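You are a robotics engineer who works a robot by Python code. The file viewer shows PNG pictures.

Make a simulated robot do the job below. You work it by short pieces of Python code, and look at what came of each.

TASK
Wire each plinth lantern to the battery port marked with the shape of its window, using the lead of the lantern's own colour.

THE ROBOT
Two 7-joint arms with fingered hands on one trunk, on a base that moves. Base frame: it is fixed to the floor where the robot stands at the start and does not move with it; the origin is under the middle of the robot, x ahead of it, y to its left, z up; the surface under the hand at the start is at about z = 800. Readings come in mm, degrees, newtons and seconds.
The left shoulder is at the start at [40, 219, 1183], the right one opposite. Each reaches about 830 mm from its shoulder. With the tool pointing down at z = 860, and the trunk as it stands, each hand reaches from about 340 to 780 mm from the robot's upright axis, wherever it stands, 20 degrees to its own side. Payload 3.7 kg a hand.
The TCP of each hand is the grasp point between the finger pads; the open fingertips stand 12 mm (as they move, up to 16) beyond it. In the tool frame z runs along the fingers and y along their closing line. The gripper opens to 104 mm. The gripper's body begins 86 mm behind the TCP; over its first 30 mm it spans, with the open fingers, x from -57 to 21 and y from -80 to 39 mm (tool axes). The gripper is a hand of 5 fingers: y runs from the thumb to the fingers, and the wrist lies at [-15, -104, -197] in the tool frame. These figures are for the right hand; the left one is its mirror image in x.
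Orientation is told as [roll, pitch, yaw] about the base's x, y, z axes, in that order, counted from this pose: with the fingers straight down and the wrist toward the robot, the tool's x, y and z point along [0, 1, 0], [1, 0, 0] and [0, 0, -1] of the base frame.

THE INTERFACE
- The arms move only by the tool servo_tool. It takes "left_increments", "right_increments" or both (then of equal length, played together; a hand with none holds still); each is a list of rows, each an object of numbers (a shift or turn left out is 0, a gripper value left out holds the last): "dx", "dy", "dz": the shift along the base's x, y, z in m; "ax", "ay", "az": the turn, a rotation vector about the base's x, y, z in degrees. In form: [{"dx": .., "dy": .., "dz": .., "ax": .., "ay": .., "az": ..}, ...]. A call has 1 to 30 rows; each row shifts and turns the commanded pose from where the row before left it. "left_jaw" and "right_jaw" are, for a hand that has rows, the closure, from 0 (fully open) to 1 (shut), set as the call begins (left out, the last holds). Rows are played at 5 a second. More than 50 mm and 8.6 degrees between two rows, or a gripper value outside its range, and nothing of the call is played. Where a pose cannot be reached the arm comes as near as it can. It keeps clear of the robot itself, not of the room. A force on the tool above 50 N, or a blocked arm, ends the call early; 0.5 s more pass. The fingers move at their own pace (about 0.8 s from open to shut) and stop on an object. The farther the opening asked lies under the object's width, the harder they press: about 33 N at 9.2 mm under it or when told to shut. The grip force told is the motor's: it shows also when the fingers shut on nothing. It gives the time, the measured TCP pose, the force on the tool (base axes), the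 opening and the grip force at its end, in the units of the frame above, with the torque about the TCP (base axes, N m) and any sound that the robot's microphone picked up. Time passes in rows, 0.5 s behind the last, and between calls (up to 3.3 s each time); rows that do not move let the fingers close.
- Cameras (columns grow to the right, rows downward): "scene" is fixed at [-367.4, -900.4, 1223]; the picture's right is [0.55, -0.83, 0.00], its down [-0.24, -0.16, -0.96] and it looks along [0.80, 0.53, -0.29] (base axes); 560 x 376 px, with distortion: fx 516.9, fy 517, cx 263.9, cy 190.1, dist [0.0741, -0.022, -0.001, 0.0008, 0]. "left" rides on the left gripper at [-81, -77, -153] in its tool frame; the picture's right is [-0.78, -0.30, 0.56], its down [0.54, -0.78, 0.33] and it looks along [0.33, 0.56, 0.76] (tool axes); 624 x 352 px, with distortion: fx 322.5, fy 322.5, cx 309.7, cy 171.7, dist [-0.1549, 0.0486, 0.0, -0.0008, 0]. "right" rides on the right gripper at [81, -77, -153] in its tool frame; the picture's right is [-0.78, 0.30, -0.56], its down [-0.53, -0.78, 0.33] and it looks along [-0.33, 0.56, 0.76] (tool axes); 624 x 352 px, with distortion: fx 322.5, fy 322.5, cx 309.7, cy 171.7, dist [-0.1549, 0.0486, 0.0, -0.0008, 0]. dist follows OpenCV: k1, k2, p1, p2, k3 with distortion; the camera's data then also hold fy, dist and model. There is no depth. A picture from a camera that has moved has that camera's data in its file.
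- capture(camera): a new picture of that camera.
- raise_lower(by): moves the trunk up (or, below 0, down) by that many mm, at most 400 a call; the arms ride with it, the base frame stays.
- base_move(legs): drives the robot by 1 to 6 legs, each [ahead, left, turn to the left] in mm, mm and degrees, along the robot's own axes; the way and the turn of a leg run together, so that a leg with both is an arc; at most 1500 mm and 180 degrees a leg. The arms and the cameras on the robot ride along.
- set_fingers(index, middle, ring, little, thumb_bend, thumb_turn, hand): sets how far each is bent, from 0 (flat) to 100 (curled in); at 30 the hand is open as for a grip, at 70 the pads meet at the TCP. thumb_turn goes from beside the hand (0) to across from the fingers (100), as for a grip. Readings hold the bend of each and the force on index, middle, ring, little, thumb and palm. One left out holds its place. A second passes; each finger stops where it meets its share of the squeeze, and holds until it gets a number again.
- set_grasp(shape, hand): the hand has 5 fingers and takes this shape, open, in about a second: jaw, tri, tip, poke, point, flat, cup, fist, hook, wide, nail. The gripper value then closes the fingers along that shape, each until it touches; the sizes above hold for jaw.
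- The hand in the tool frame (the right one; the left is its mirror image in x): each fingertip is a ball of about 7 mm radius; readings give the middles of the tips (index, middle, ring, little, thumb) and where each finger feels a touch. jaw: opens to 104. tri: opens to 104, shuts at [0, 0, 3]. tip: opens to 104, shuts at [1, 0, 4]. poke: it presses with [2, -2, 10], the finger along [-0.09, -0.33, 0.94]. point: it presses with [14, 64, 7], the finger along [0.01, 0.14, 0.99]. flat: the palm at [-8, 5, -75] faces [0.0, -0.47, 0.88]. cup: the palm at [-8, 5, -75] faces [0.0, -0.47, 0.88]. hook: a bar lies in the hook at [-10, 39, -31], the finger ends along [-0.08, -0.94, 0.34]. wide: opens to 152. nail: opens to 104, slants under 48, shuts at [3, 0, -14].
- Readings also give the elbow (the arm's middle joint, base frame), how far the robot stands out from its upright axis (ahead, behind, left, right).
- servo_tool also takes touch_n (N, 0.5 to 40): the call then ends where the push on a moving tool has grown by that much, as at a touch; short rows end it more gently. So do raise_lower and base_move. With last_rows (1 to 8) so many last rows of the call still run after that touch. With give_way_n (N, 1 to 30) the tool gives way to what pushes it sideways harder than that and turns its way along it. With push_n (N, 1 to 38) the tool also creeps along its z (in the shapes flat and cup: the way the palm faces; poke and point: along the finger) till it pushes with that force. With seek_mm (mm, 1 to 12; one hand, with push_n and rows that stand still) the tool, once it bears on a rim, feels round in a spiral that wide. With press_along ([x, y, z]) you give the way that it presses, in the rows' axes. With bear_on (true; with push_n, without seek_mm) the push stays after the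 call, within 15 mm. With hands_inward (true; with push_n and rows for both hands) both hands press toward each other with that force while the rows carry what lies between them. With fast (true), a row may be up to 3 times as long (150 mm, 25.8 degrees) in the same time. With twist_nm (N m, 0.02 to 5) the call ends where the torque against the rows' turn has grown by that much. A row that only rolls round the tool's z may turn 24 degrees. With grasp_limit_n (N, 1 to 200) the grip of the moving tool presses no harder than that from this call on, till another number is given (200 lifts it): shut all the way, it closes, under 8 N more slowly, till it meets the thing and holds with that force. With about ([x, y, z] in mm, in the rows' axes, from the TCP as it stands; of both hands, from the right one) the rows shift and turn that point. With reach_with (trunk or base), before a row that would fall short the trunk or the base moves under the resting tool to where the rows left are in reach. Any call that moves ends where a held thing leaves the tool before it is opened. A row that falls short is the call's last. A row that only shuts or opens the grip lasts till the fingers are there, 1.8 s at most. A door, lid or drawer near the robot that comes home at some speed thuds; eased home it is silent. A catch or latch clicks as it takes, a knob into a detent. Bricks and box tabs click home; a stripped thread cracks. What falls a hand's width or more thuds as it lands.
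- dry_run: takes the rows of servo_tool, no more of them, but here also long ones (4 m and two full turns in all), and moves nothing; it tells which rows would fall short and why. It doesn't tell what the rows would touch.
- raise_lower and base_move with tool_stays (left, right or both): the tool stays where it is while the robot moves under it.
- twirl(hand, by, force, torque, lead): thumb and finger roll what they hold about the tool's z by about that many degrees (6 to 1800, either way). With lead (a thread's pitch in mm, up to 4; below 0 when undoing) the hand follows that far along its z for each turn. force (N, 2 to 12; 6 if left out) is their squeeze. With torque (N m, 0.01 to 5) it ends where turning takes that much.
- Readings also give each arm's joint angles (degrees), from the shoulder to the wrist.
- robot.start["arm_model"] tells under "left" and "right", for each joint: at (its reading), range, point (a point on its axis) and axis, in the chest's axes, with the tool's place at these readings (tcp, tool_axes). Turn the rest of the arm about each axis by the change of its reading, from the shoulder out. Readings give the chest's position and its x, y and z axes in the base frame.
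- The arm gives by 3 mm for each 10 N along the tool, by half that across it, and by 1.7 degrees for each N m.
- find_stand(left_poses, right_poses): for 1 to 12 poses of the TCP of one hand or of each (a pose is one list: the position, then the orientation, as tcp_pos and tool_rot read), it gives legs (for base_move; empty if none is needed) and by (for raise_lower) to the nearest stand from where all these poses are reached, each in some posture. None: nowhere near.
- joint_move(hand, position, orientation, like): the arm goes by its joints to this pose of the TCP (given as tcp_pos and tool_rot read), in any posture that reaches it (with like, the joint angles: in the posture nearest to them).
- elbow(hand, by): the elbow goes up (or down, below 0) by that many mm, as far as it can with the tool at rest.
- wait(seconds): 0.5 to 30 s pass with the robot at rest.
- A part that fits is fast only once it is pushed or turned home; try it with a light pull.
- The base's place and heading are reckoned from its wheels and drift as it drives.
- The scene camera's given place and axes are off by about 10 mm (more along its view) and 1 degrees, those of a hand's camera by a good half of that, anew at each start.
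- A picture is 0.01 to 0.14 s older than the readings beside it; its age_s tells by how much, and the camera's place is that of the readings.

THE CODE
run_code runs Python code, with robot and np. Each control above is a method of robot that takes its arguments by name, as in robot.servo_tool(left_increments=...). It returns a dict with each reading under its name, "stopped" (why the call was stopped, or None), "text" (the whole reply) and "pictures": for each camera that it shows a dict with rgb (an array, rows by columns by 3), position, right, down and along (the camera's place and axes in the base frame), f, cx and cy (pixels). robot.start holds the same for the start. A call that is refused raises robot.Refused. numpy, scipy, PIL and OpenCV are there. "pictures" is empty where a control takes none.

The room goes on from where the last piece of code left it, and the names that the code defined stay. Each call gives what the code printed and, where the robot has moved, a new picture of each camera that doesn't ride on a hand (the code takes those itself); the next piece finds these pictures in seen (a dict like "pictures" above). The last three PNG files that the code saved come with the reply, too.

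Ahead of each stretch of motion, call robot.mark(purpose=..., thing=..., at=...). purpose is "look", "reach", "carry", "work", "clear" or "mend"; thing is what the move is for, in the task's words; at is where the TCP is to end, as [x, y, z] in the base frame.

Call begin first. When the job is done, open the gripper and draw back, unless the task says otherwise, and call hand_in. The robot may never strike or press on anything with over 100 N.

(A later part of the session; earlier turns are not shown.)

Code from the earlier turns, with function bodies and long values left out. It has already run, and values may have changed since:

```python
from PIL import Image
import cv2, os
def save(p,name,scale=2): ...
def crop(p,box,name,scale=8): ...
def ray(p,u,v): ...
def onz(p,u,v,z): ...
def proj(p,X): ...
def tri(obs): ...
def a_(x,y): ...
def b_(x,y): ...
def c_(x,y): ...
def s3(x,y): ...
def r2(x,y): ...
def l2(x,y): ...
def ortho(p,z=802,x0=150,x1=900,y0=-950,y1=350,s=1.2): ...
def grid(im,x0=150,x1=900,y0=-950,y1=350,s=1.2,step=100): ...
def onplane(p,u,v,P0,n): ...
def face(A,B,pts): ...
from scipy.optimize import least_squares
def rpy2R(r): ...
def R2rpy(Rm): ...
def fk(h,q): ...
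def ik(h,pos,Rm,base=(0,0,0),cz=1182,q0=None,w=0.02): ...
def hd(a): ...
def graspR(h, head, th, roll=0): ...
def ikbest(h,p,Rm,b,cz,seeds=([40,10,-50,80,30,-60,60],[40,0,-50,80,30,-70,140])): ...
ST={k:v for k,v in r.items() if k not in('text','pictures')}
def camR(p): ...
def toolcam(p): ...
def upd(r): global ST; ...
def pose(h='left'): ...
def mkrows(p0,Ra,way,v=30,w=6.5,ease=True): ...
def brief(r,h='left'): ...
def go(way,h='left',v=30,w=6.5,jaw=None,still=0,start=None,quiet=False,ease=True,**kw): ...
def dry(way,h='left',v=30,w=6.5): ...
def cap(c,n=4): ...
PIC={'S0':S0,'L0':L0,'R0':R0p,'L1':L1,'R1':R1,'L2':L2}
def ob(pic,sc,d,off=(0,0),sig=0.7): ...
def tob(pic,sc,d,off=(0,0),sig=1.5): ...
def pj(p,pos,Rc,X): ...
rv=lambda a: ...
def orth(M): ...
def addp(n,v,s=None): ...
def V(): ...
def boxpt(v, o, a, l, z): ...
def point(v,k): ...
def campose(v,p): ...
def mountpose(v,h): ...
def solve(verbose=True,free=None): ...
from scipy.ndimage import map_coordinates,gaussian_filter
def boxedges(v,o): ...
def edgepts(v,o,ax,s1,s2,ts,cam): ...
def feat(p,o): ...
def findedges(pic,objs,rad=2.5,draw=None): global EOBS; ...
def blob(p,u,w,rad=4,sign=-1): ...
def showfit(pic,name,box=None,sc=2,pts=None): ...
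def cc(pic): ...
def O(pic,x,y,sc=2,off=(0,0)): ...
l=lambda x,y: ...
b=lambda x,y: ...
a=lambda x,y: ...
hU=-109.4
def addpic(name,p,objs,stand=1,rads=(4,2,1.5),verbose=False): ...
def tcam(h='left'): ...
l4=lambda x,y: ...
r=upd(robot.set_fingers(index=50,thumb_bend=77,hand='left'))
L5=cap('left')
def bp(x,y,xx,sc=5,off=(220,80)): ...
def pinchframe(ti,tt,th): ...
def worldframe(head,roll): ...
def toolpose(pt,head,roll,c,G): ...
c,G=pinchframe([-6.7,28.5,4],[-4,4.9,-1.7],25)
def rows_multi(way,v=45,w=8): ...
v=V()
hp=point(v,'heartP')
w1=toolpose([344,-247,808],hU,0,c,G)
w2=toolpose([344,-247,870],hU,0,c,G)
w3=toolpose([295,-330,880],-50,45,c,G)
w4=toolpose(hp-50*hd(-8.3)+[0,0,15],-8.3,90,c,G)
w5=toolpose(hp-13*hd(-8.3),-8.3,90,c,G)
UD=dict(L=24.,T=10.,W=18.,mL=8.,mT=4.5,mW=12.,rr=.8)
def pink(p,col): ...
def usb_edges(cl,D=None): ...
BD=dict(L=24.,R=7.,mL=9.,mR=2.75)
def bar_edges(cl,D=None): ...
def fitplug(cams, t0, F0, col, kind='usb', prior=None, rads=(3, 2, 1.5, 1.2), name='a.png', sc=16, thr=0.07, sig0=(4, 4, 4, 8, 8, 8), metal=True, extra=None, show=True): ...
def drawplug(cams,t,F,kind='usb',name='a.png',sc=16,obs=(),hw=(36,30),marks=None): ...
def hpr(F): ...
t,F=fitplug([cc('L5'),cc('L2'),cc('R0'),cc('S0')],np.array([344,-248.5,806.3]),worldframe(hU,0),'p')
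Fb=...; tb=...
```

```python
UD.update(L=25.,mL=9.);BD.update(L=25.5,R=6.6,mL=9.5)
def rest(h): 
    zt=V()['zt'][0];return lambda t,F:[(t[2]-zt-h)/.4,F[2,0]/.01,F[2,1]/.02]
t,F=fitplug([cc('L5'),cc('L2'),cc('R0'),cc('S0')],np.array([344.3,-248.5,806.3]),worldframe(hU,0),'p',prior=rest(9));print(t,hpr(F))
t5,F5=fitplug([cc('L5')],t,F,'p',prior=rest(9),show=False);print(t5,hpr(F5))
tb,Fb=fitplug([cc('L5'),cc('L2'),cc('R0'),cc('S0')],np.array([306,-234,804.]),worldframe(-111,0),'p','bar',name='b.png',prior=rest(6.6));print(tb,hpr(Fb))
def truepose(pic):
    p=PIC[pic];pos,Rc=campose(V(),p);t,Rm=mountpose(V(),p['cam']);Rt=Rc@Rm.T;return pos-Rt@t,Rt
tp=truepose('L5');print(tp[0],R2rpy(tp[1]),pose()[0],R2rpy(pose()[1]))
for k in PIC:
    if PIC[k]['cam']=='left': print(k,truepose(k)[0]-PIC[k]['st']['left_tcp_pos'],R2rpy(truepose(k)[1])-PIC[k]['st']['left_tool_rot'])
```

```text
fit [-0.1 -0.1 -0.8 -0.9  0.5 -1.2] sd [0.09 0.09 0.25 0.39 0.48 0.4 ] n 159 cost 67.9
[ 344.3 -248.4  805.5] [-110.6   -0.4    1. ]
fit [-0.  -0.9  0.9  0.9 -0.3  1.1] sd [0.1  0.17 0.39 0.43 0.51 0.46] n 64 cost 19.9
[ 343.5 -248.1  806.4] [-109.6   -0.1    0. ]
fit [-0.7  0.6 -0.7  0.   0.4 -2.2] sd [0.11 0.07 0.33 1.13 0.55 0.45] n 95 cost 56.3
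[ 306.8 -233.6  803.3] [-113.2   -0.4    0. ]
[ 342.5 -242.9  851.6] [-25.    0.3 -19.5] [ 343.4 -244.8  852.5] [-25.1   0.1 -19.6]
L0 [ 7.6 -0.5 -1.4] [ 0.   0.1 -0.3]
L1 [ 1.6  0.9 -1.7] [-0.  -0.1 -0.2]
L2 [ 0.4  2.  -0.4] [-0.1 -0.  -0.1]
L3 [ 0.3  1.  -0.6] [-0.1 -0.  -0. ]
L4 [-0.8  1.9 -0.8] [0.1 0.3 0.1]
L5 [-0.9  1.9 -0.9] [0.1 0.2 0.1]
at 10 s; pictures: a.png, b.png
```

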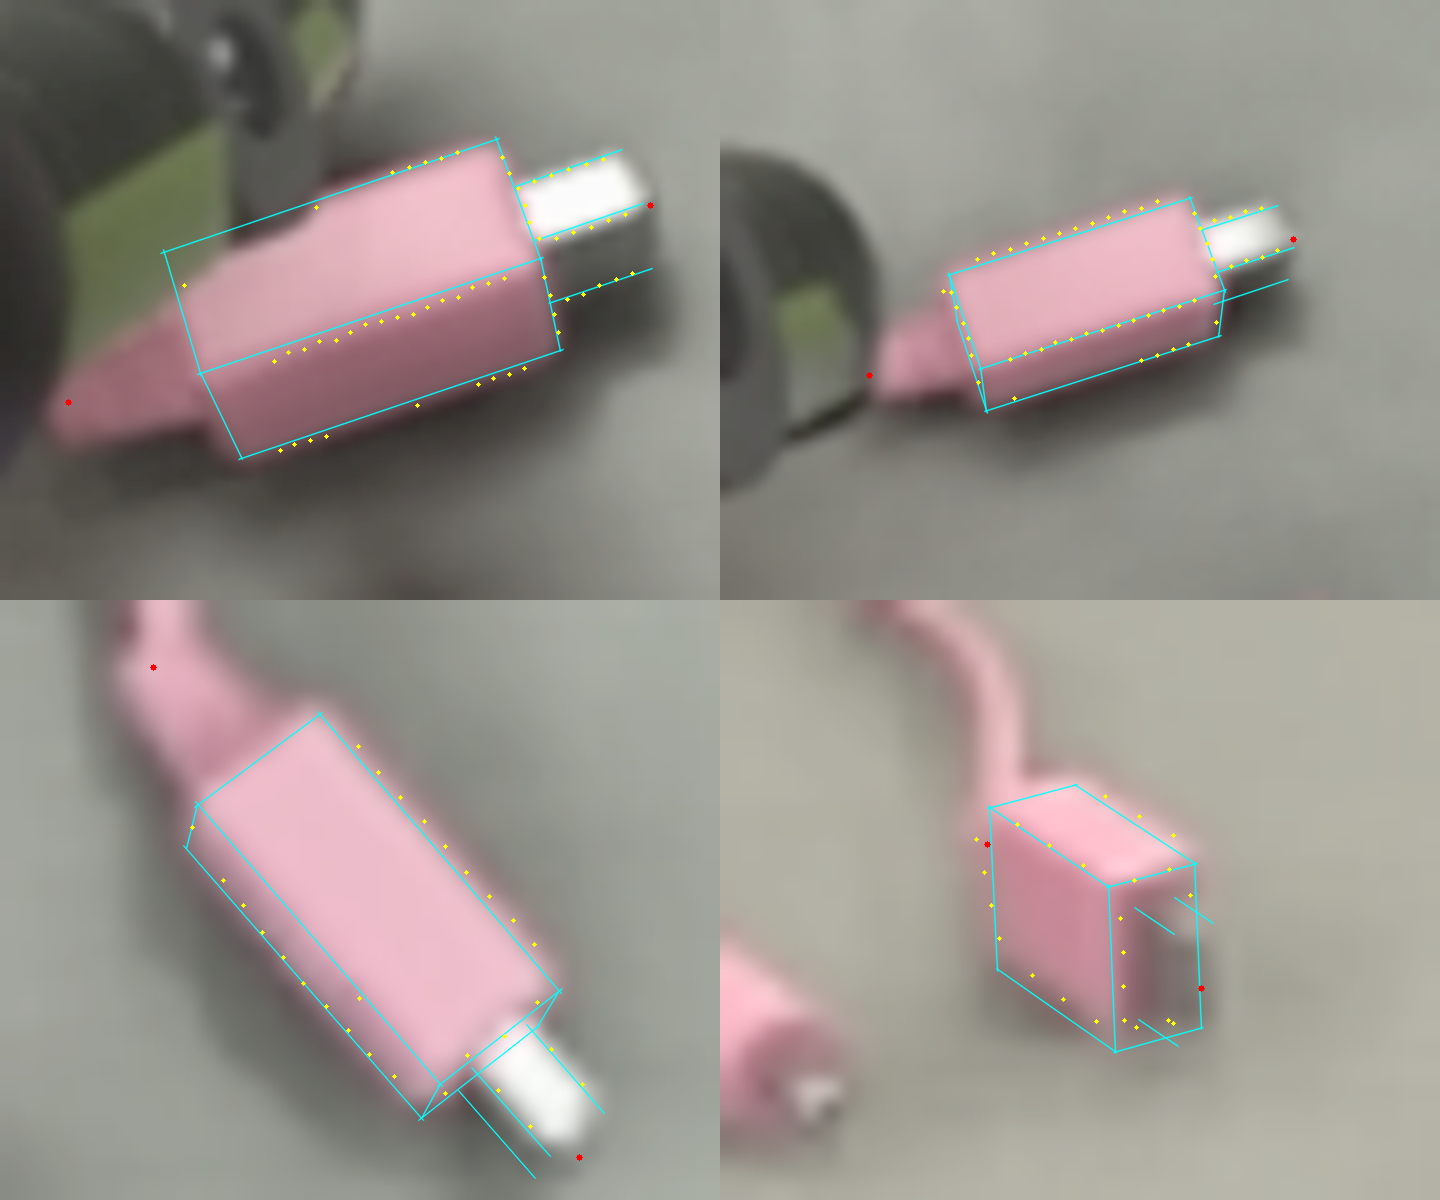

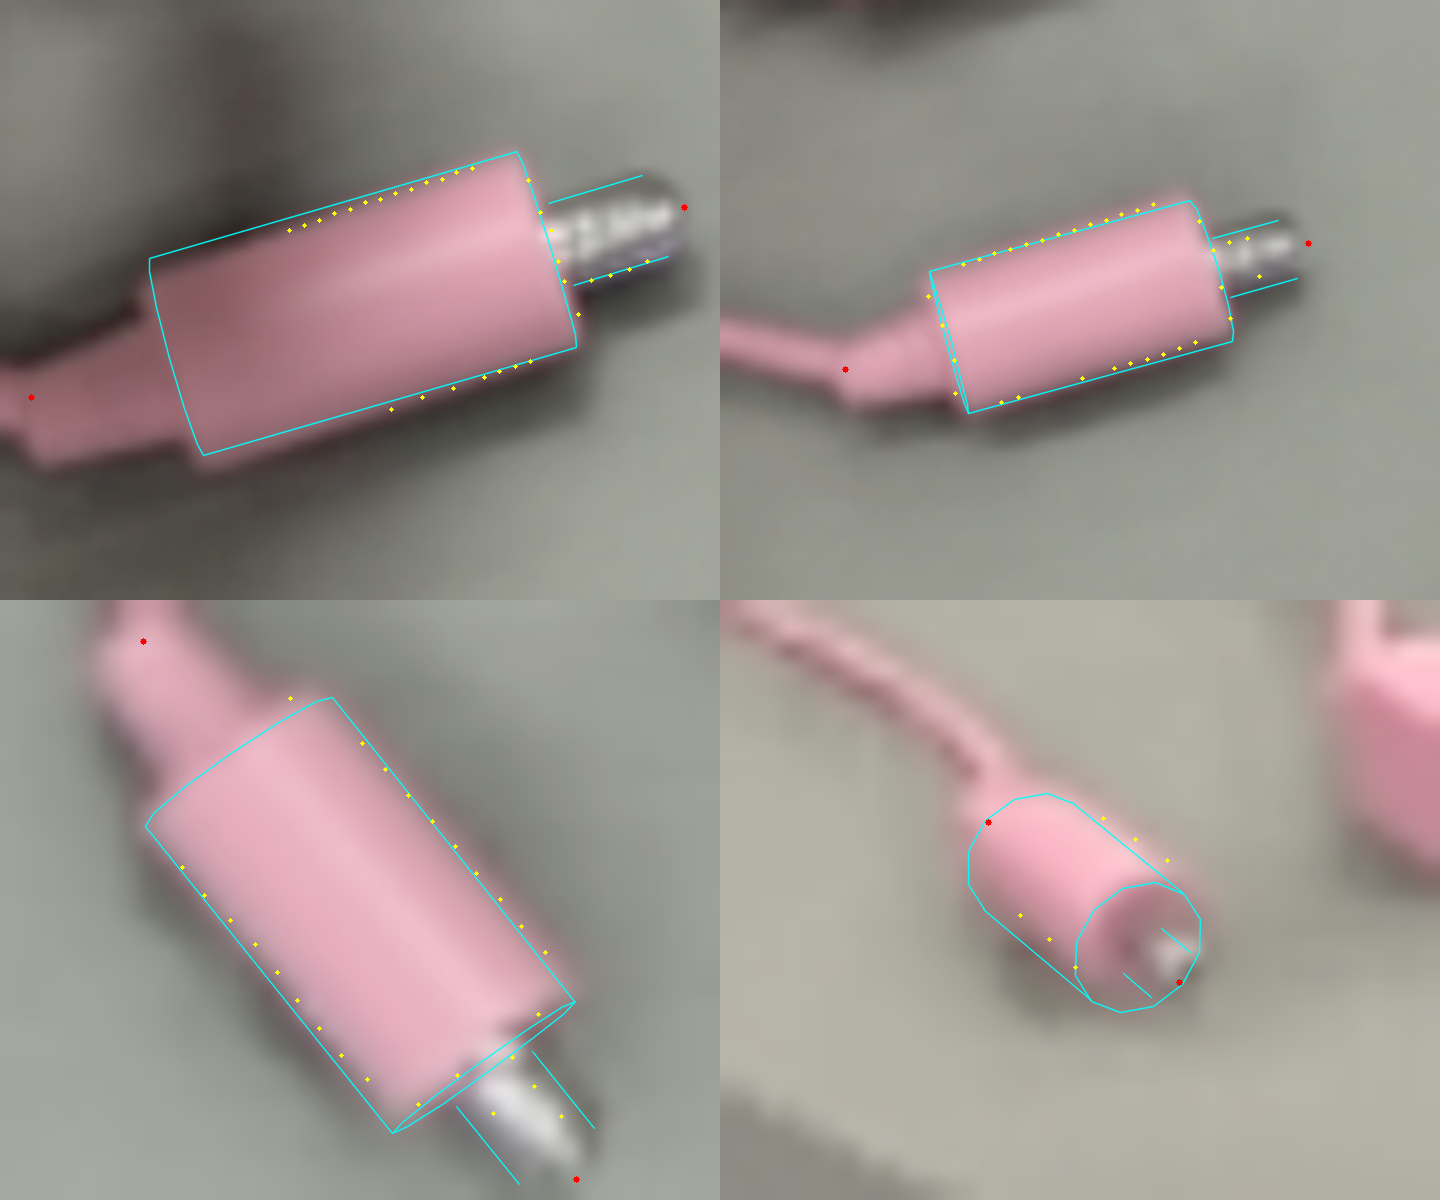

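```python
pU=np.array([343.8,-248.2,806.2]);hU=-109.7
c,G=pinchframe([-6.7,28.5,4],[-4,4.9,-1.7],26)
pin=pU-2.0*hd(hU)-1.3*hd(hU+90)+[0,0,.8]
r=go([toolpose(pin+[0,0,18],hU,0,c,G)],v=12,w=4,start=truepose('L5'))
L6=cap('left');addpic('L6',L6,'bu');crop(L6,(260,130,400,300),'b.png',8)
t6,F6=fitplug([cc('L6')],pU,worldframe(hU,0),'p',prior=rest(9));print(t6,hpr(F6))
tp=truepose('L6');print('tips in plug frame',[(F6.T@(tp[0]+tp[1]@np.array(ST['left_fingertips'][i])-t6)) for i in(0,4)])
```

```text
t 11.9 stopped: None
   tcp_pos [328.2, -240.7, 822.4]
   tool_rot [-25.9, -9.3, -8.2]
   wrist_force [-0.1, 0.0, 0.3]
   moment [0.01, 0.03, 0.0]
   opening 13.6
   grasp_force 0.0
   finger forces [0.0, 0.0, 0.0, 0.0, 0.0, 0.0]
   fingertips [[-6.7, 33.0, 4.0], [9.1, -4.2, -48.0], [24.4, -7.4, -55.6], [35.6, -8.4, -62.4], [-4.0, 4.9, -1.7]]
   joint angles [-32.9, 43.6, 13.2, 124.9, 55.5, -40.1, 17.5]
   elbow [-60.6, -15.7, 983.4]
   left joints allow a turn about the tool's z of [10.0, -80.0]
   rows 5 err [ 0.3 -2.4  1.4] [ 0.1  0.2 -0.1]
L6 [ 0.07 -0.09  0.09 -0.05  0.05  0.14] 48
fit [-0.1  0.6  0.4 -0.  -0.8 -1.6] sd [0.09 0.3  0.37 0.62 0.44 0.56] n 65 cost 15.1
[ 344.4 -248.3  806.6] [-111.3    0.8    0. ]
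tips in plug frame [array([-3. , 14.7, 18.5]), array([ -1.2, -14.1,  17.9])]
at 12 s; pictures: scene, b.png, a.png
```

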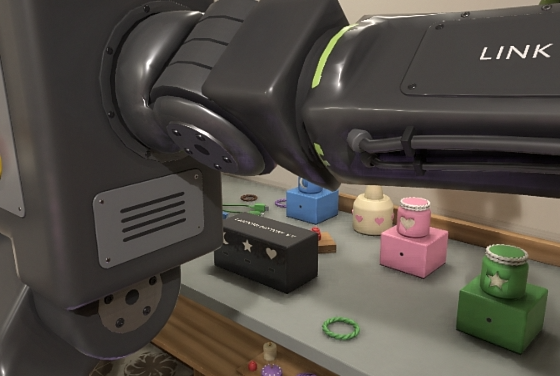

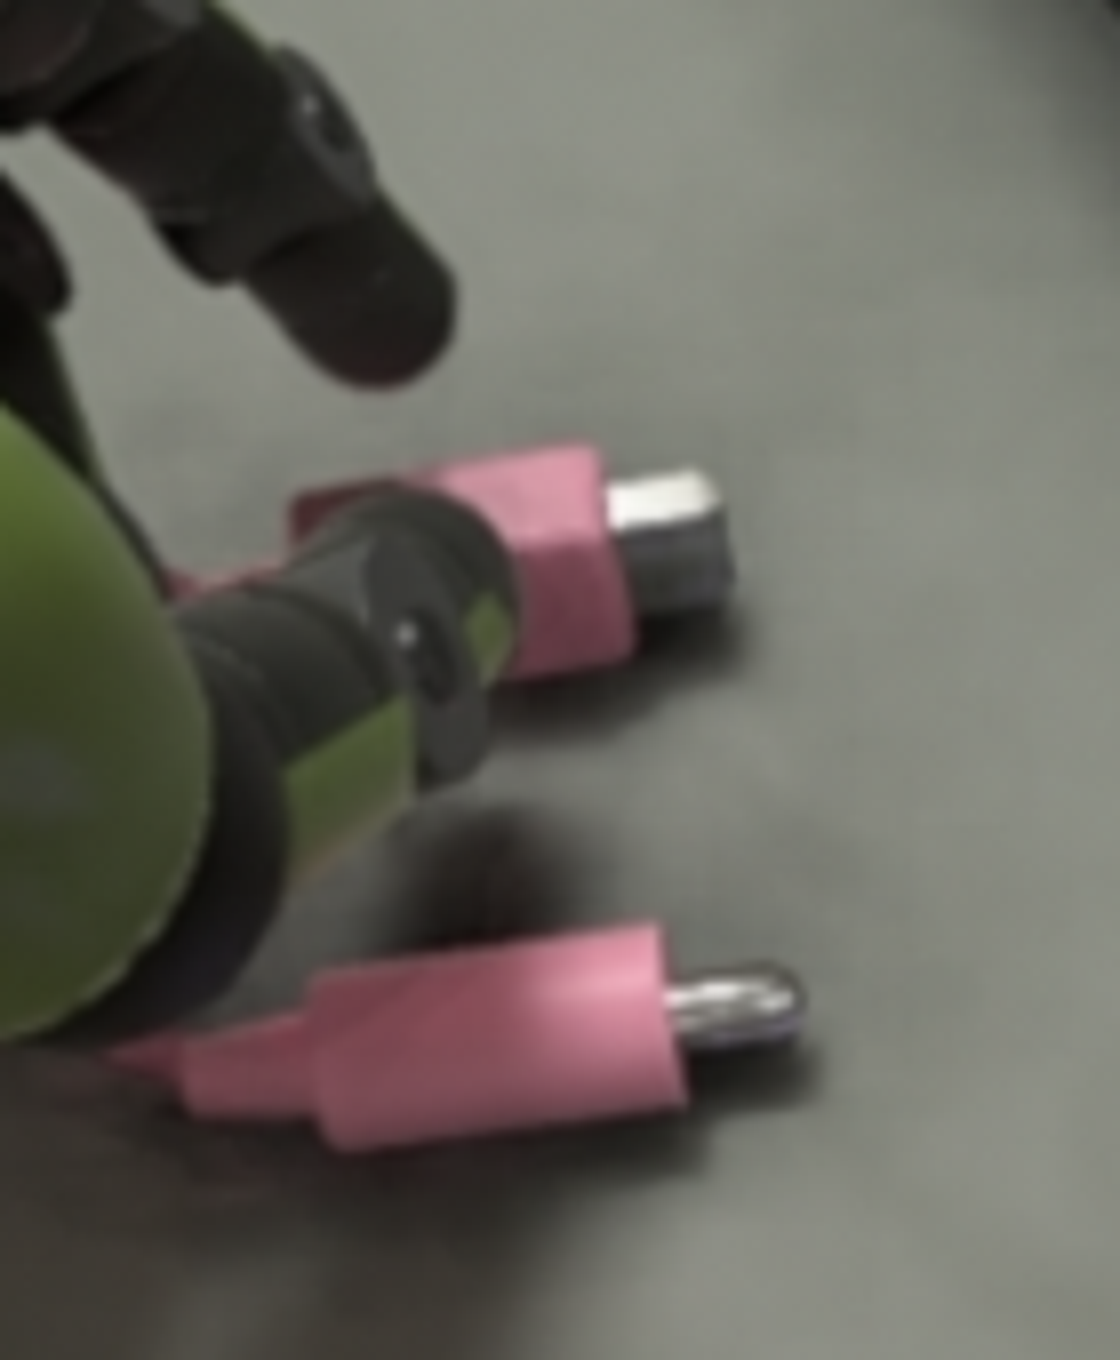

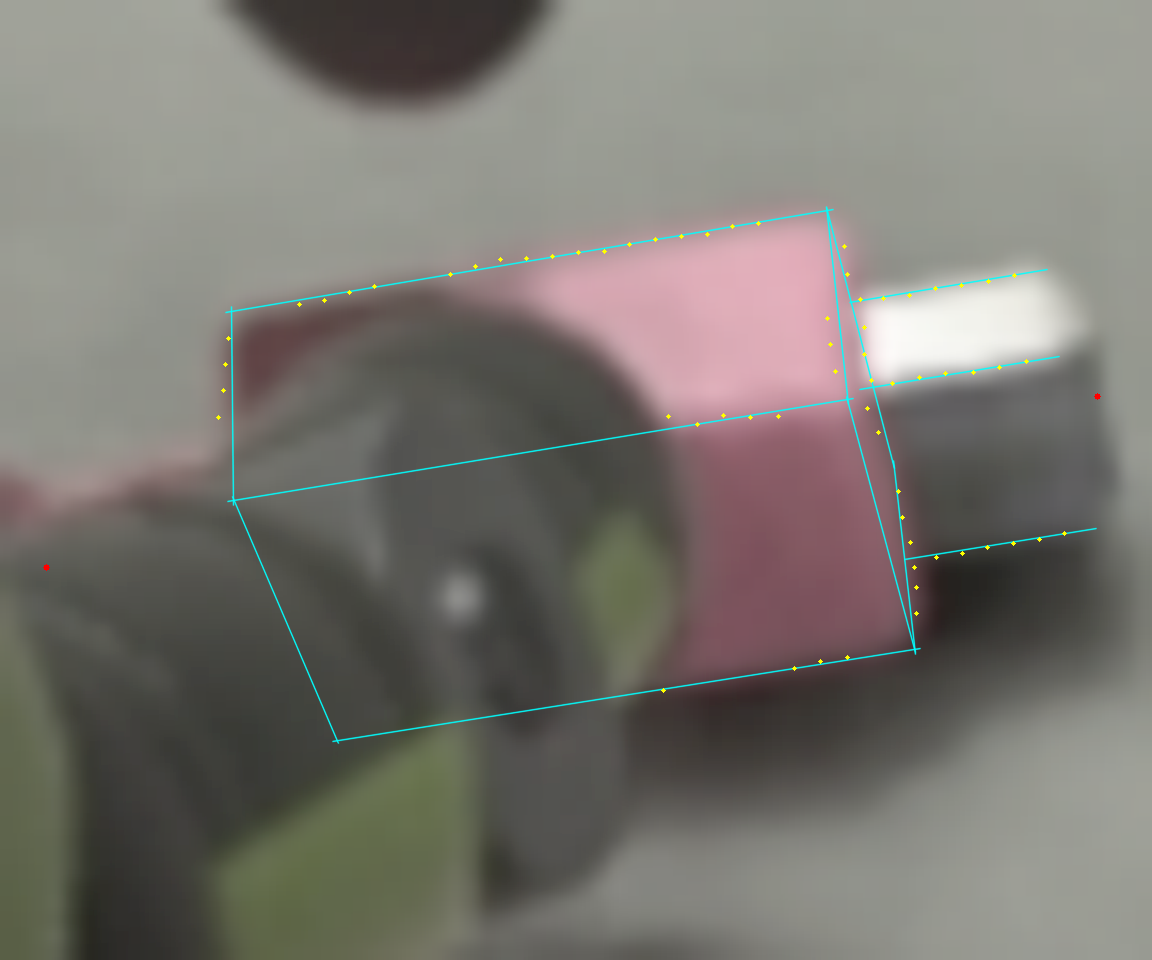

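```python
hU=-110.9
pin=t6-2.0*hd(hU)-1.3*hd(hU+90)+[0,0,.5]
r=go([toolpose(pin,hU,0,c,G)],v=5,w=4,start=truepose('L6'),touch_n=4)
L7=cap('left');addpic('L7',L7,'b');
t7,F7=fitplug([cc('L7')],t6,F6,'p',prior=rest(9));print(t7,hpr(F7))
tp=truepose('L7');print('tips in plug frame',[(F7.T@(tp[0]+tp[1]@np.array(ST['left_fingertips'][i])-t7)) for i in(0,4)])
if r['stopped'] is None and np.linalg.norm(t7-t6)<2:
    r=upd(robot.set_fingers(index=64,hand='left'));brief(r);print(r['text'])
    L8=cap('left');crop(L8,(260,130,400,300),'b.png',8)
```

```text
t 13.6 stopped: None
   tcp_pos [327.9, -240.0, 806.4]
   tool_rot [-26.1, -10.3, -9.5]
   wrist_force [-0.5, -0.2, 1.2]
   moment [0.01, -0.02, -0.01]
   opening 13.7
   grasp_force 0.2
   finger forces [0.0, 0.1, 0.0, 0.0, 1.0, 0.0]
   fingertips [[-6.7, 33.0, 4.0], [9.1, -4.2, -48.0], [24.4, -7.4, -55.6], [35.6, -8.4, -62.4], [-3.2, 6.1, -1.9]]
   joint angles [-32.7, 44.1, 10.6, 121.5, 58.4, -35.8, 12.8]
   elbow [-55.4, -9.9, 983.8]
   left_touch [None, None, None, None, [2.2, 6.2, 6.1]]
   left joints allow a turn about the tool's z of [10.0, -90.0]
   rows 5 err [-0.8 -1.9  3.4] [-0.2 -0.8 -0.2]
L7 [ 0.49  0.74  0.1   0.05 -0.06  0.17] 23
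fit [ 0.2  1.7  0.2 -0.1 -0.  -0.3] sd [0.08 0.36 0.36 0.67 0.4  0.56] n 69 cost 12.3
[ 345.8 -249.2  806.8] [-111.6    0.8    0.2]
tips in plug frame [array([-2.8, 14.8,  2.5]), array([ -2.5, -12.9,   1.4])]
t 14.9 stopped: None
   tcp_pos [329.7, -238.8, 808.5]
   tool_rot [-26.1, -10.5, -9.3]
   wrist_force [-0.5, 0.9, 5.3]
   moment [-0.03, -0.01, -0.01]
   opening 6.2
   grasp_force 8.8
   finger forces [8.3, 0.1, 0.0, 0.1, 10.3, 0.1]
   fingertips [[-7.8, 24.3, 6.7], [9.1, -4.2, -48.0], [24.4, -7.4, -55.6], [35.6, -8.4, -62.4], [-0.7, 4.8, -1.0]]
   joint angles [-32.7, 44.2, 10.9, 121.6, 58.5, -35.8, 12.8]
   elbow [-55.4, -9.9, 983.8]
   left_mean force [0.03, 0.52, 3.57]
   left_touch [[-6.7, 20.8, 2.1], None, None, None, [-1.1, 8.9, 1.8]]
   right_mean force [0.11, -0.07, -0.07]
time: 14.9
left_tcp_pos: [329.7, -238.8, 808.5]
left_tool_rot: [-26.1, -10.5, -9.3]
left_wrist_force: [-0.5, 0.9, 5.3]
left_mean force: [0.03, 0.52, 3.57]
left_moment: [-0.03, -0.01, -0.01]
left_opening: 6.2
left_grasp_force: 8.8
left_shape: fingers
left_bend: [55.0, 93.0, 95.0, 96.0, 73.0, 100.0]
left_finger forces: [8.3, 0.1, 0.0, 0.1, 10.3, 0.1]
left_fingertips: [[-7.8, 24.3, 6.7], [9.1, -4.2, -48.0], [24.4, -7.4, -55.6], [35.6, -8.4, -62.4], [-0.7, 4.8, -1.0]]
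left_touch: [[-6.7, 20.8, 2.1], -, -, -, [-1.1, 8.9, 1.8]]
left_joint angles: [-32.7, 44.2, 10.9, 121.6, 58.5, -35.8, 12.8]
left_elbow: [-55.4, -9.9, 983.8]
right_tcp_pos: [214.8, -861.1, 1149.2]
right_tool_rot: [0.1, 0.0, -9.3]
right_wrist_force: [0.3, 0.2, -0.1]
right_mean force: [0.11, -0.07, -0.07]
right_moment: [-0.01, -0.06, -0.01]
right_opening: 103.6
right_grasp_force: 0.1
right_shape: jaw
right_bend: [30.0, 30.0, 30.0, 30.0, 30.0, 97.0]
right_finger forces: [0.0, 0.1, 0.0, 0.0, 0.0, 0.1]
right_fingertips: [[6.1, 57.8, 3.9], [-11.0, 59.4, 4.4], [-27.6, 59.4, 0.2], [-41.9, 56.6, -19.3], [0.2, -58.6, 2.3]]
right_joint angles: [43.7, 89.9, -4.3, 129.9, 91.6, -91.9, 40.0]
right_elbow: [-99.2, -997.6, 1195.9]
trunk travel left (down, up): [-420.0, 51.0]
robot x, y, heading: [-65.4, -462.2, -9.4]
stands out: [418.0, 331.0, 516.0, 603.0]
chest position: [-66.5, -460.9, 1182.7]
chest axes: [[0.9867, -0.1628, 0.0008], [0.1628, 0.9867, 0.0005], [-0.0009, -0.0003, 1.0]]
at 15 s; pictures: scene, a.png, b.png
```

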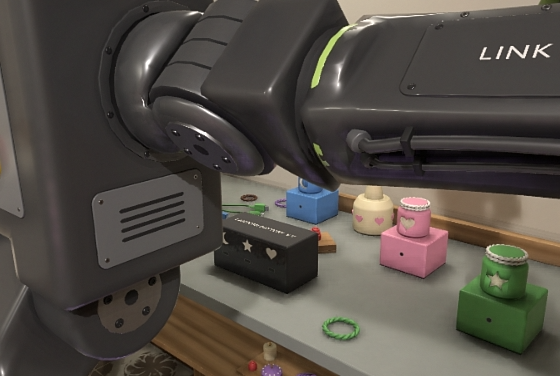

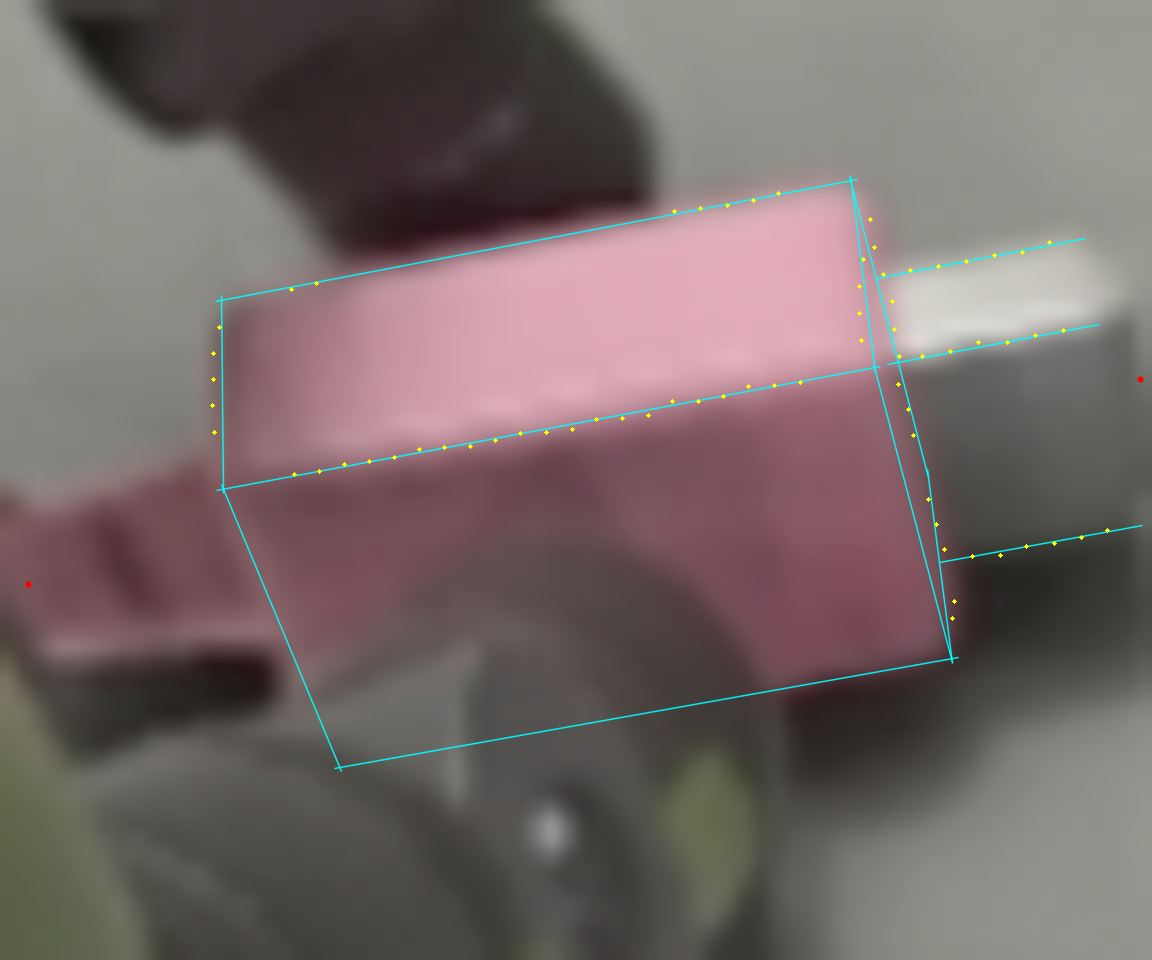

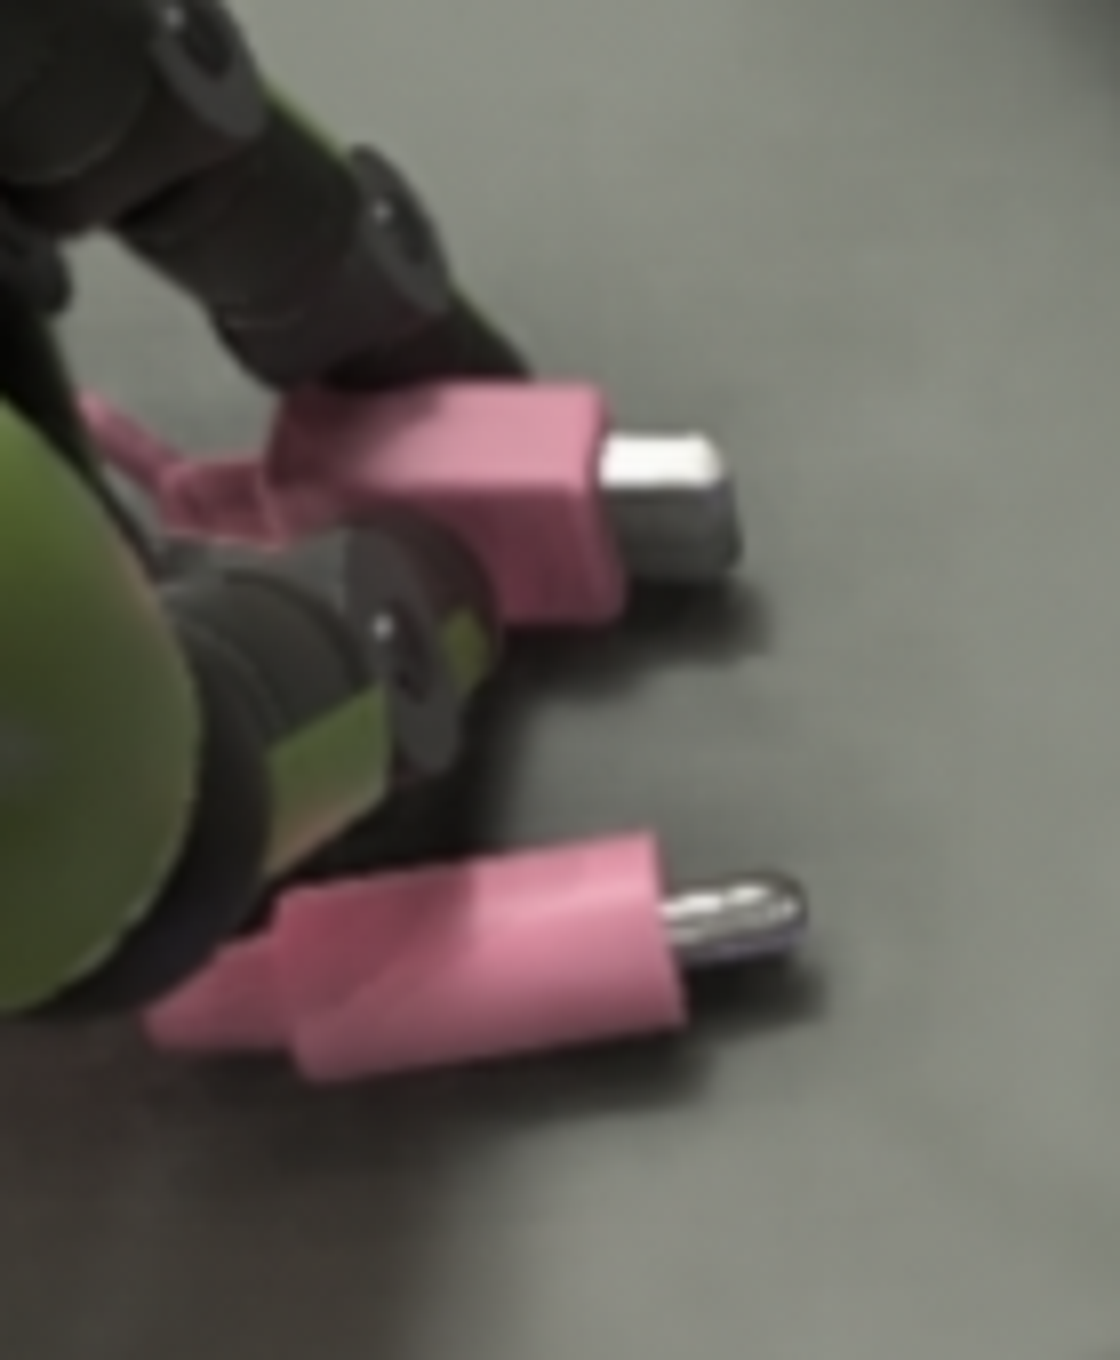

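```python
robot.mark(purpose='carry',thing='pink lead, flat plug',at=[300,-468,836])
p0,Ra=pose()
r=go([(p0+[0,0,35],None)],v=10);print(r['left_bend'])
L9=cap('left');addpic('L9',L9,'bu');crop(L9,(260,130,400,300),'b.png',8)
def tpic(p):
    q=tcam(p['cam']);q['rgb']=p['rgb'];return q
tp=truepose('L7');tt0=tp[1].T@(t7-tp[0]);FF0=tp[1].T@F7
tt0=tt0+[0,-2,1];FF0=FF0@rv([0,0,-7])
tt,FF=fitplug([tpic(L9)],tt0,FF0,'p',rads=(4,3,2,1.5,1.2),sc=14)
def inhand(tt,FF):
    print('centre',tt,'axis',np.array2string(FF[:,0],precision=3),'n',np.array2string(FF[:,1],precision=3))
    print('tips in plug frame',[(FF.T@(np.array(ST['left_fingertips'][i])-tt)) for i in(0,4)])
    if ST.get('left_touch'):print('touch in plug frame',[(FF.T@(np.array(x)-tt)) for x in ST['left_touch'] if x is not None])
inhand(tt,FF)
```

```text
t 16.1 stopped: None
   tcp_pos [328.9, -240.8, 839.6]
   tool_rot [-26.0, -10.2, -9.4]
   wrist_force [0.3, 0.3, 0.5]
   moment [0.01, 0.03, -0.02]
   opening 6.5
   grasp_force 6.6
   finger forces [6.6, 0.0, 0.0, 0.1, 6.6, 0.0]
   fingertips [[-8.1, 23.7, 7.1], [9.1, -4.2, -48.0], [24.4, -7.4, -55.6], [35.6, -8.4, -62.4], [-0.2, 3.8, -2.1]]
   joint angles [-33.7, 45.8, 15.3, 126.4, 58.4, -40.2, 17.3]
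   elbow [-57.9, -4.7, 987.9]
   left_touch [[-6.2, 20.2, 2.7], None, None, None, [-3.3, 9.3, 0.0]]
   left joints allow a turn about the tool's z of [10.0, -80.0]
   rows 5 err [-0.8 -2.  -3.9] [ 0.1  0.3 -0.1]
[55.0, 93.0, 95.0, 96.0, 76.0, 100.0]
L9 [-0.96  0.83  0.88 -0.05  0.04  0.12] 72
fit [  0.8   2.2   4.2  21.2  10.2 -10.6] sd [0.31 1.16 1.44 1.21 0.69 0.73] n 38 cost 19.7
centre [-9.4 18.3  1.7] axis [-0.732 -0.487  0.477] n [-0.534  0.844  0.043]
tips in plug frame [array([-1. ,  4.1, -6.5]), array([ -1.5, -17.3,   2.7])]
touch in plug frame [array([-2.8, -0. , -2.6]), array([ -0.9, -10.9,   0.9])]
at 16 s; pictures: scene, b.png, a.png
```

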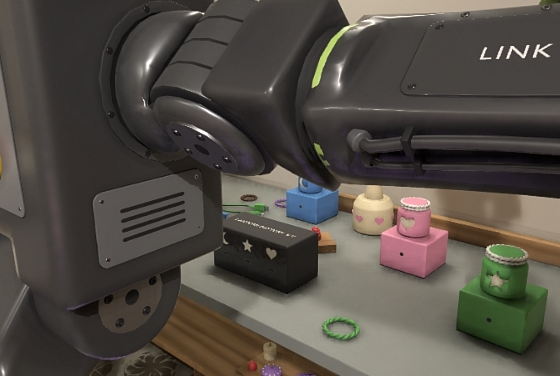

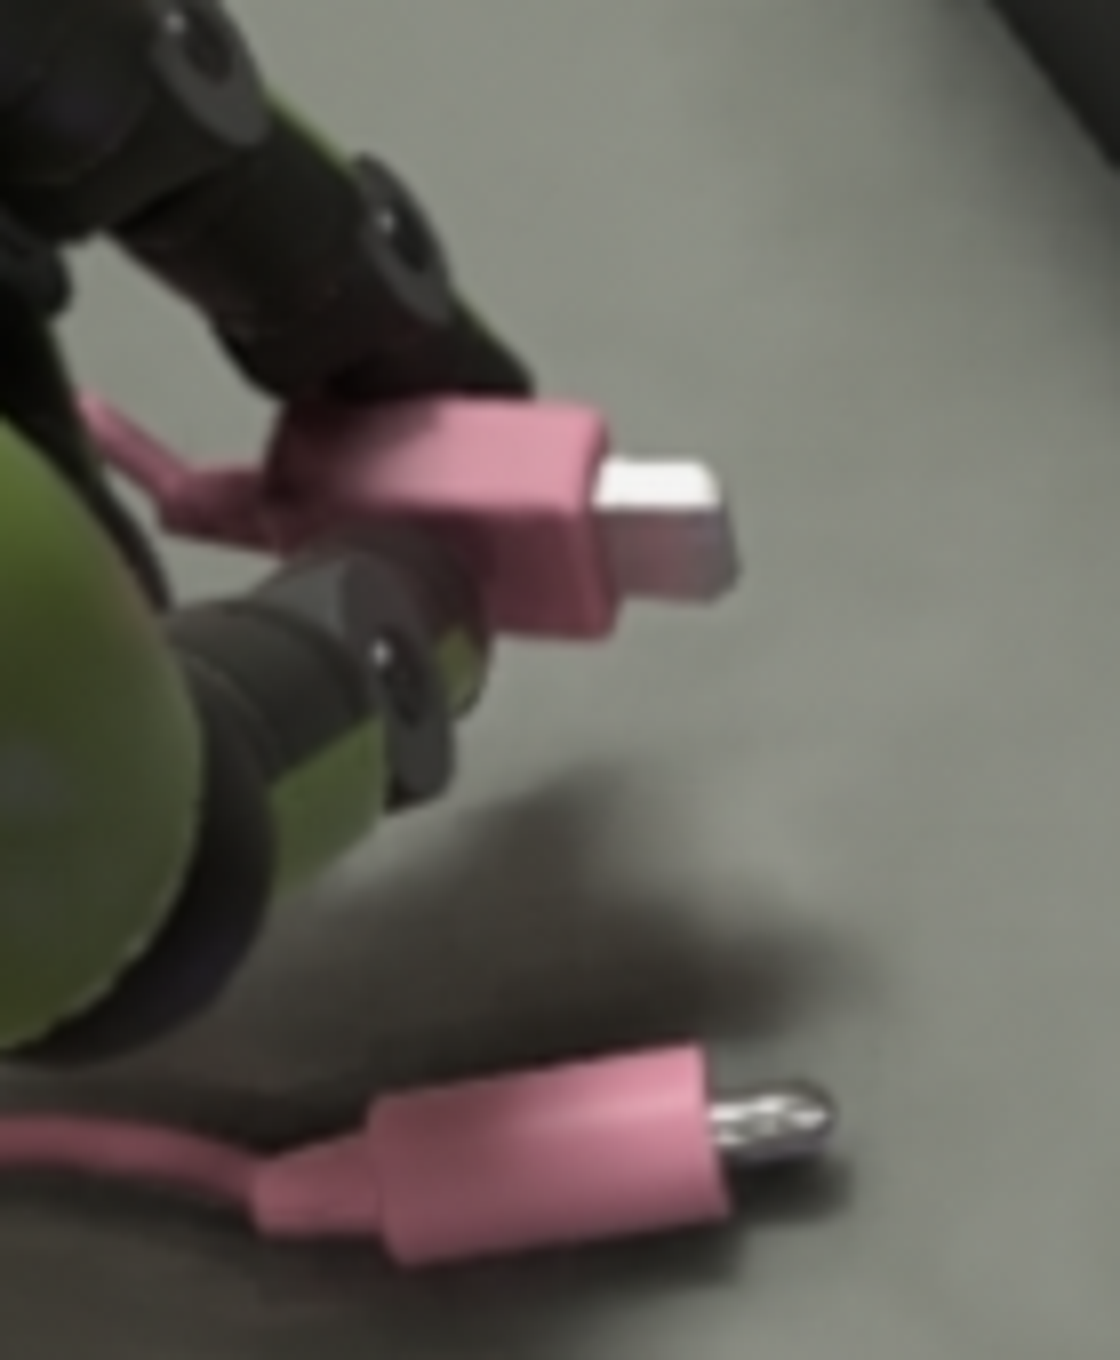

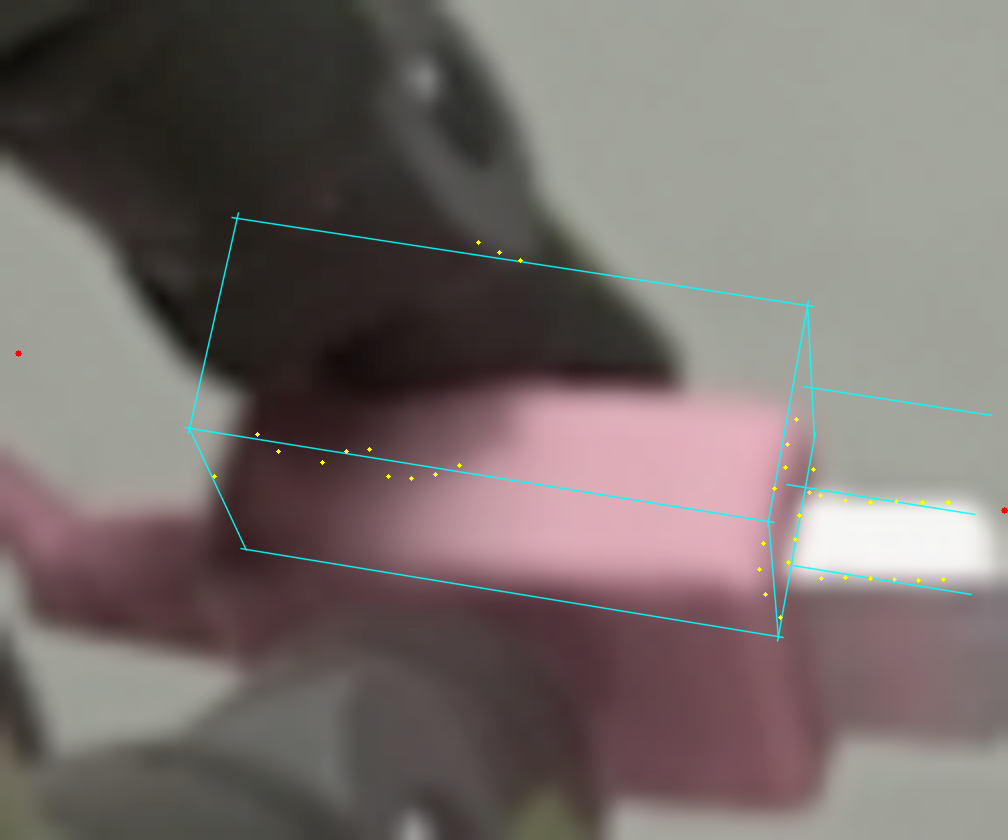

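```python
def touchprior(half=5.,sig=.8):
    tc_=[np.array(x) for x in (ST['left_touch'][0],ST['left_touch'][4])]
    return lambda t,F:[((tc_[0]+tc_[1])/2-t)@F[:,1]/sig]
def pnp(p,pts,t0,F0,prior=None):
    def un(x): return t0+F0@x[:3],F0@rv(x[3:])
    def f(x):
        t,F=un(x);return np.r_[np.concatenate([pj(p,p['position'],camR(p),F@np.array(X,float)+t)[0]-[u,w] for X,u,w in pts])/.6,x/[8,8,8,20,20,20],[] if prior is None else prior(t,F)]
    s=least_squares(f,np.zeros(6));print('pnp res',s.fun[:2*len(pts)]*.6);return un(s.x)
def px(x,y,sc=8,off=(260,130)): return off[0]+x/sc-.5,off[1]+y/sc-.5
pts=[([12.3,4.7,8.7],*px(604,408)),([12.3,-4.7,8.7],*px(585,513)),([12.3,-4.7,-8.7],*px(606,640)),([-12.3,4.7,8.7],*px(288,398)),([12.5,2.25,6],*px(610,457)),([12.5,-2.25,6],*px(594,504)),([12.5,-2.25,-6],*px(620,598)),([-23,0,0],*px(165,500))]
tt,FF=pnp(tpic(L9),pts,tt0,FF0,touchprior());inhand(tt,FF)
tt,FF=fitplug([tpic(L9)],tt,FF,'p',rads=(1.5,1.2),sc=14,prior=touchprior(),thr=.1);inhand(tt,FF)
```

```text
pnp res [-0.   0.1  0.1 -0.1  0.7  0.2 -0.2 -0.5 -0.5 -0.   0.4  0.3 -0.7 -0.2
  0.2  0.2]
centre [-5.8 13.   5.6] axis [-0.816 -0.451  0.361] n [-0.356  0.885  0.301]
tips in plug frame [array([-2.4, 10.8,  1. ]), array([ -3.2, -12.4,   3.2])]
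touch in plug frame [array([-4. ,  5.7,  3.6]), array([-2.4, -5.8,  3.4])]
fit [ 0.1 -0.6  0.8 -0.1 -1.9 -0.9] sd [0.19 0.41 0.64 0.5  0.72 0.7 ] n 69 cost 10.1
centre [-6.  12.5  4.7] axis [-0.825 -0.46   0.327] n [-0.368  0.878  0.308]
tips in plug frame [array([-2.7, 11.3,  0.3]), array([ -3.1, -11.9,   2.5])]
touch in plug frame [array([-4.1,  6.2,  2.9]), array([-2.4, -5.2,  2.6])]
at 16 s; pictures: a.png
```

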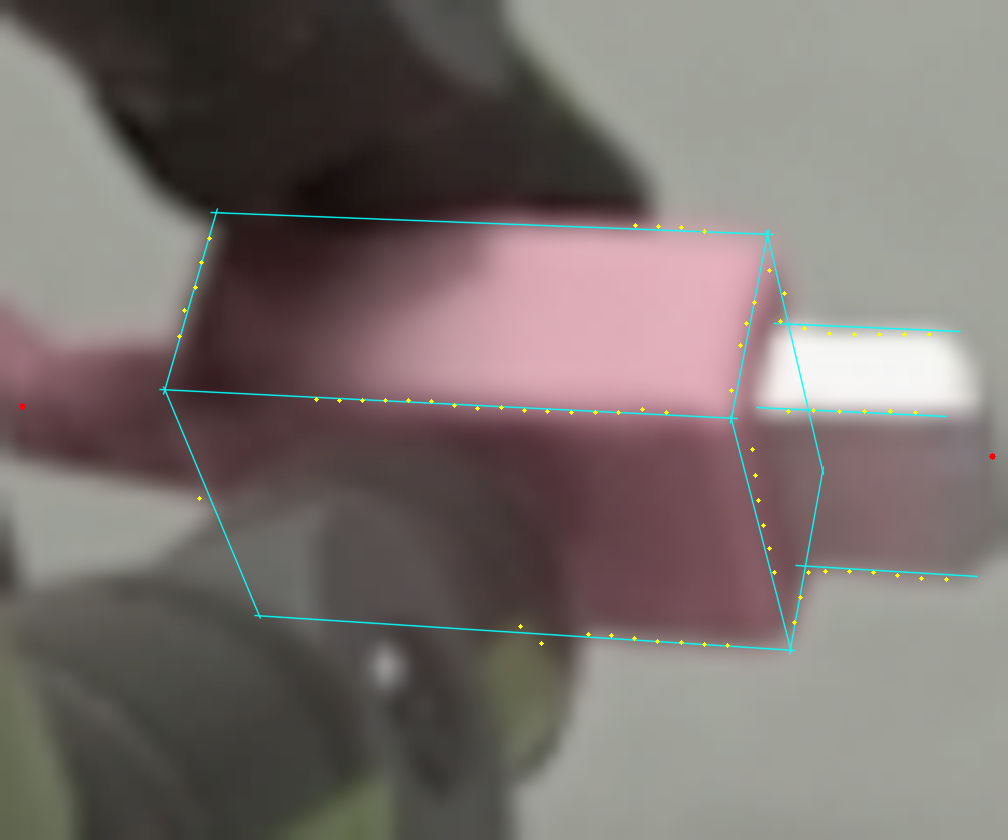

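```python
r=upd(robot.set_fingers(index=66,thumb_turn=95,hand='left'));brief(r);print(r['left_bend'])
L10=cap('left');crop(L10,(260,130,400,300),'b.png',8)
```

```text
t 17.0 stopped: None
   tcp_pos [329.1, -240.8, 839.5]
   tool_rot [-26.1, -10.3, -9.3]
   wrist_force [-0.1, 0.0, 0.9]
   moment [-0.01, 0.01, 0.01]
   opening 7.9
   grasp_force 4.0
   finger forces [3.8, 0.0, 0.0, 0.1, 3.6, 0.1]
   fingertips [[-6.3, 21.3, 6.1], [9.1, -4.2, -48.0], [24.4, -7.4, -55.6], [35.6, -8.4, -62.4], [-17.4, 2.6, -2.9]]
   joint angles [-33.7, 45.8, 15.2, 126.4, 58.5, -40.1, 17.3]
   elbow [-58.7, -5.7, 992.0]
   left_mean force [-0.03, -0.2, -0.13]
   left_touch [[-10.2, 18.7, 1.0], None, None, None, [-13.1, 6.4, -0.4]]
   right_mean force [-0.21, -0.18, 0.14]
[57.0, 93.0, 95.0, 96.0, 75.0, 94.0]
at 17 s; pictures: scene, b.png
```

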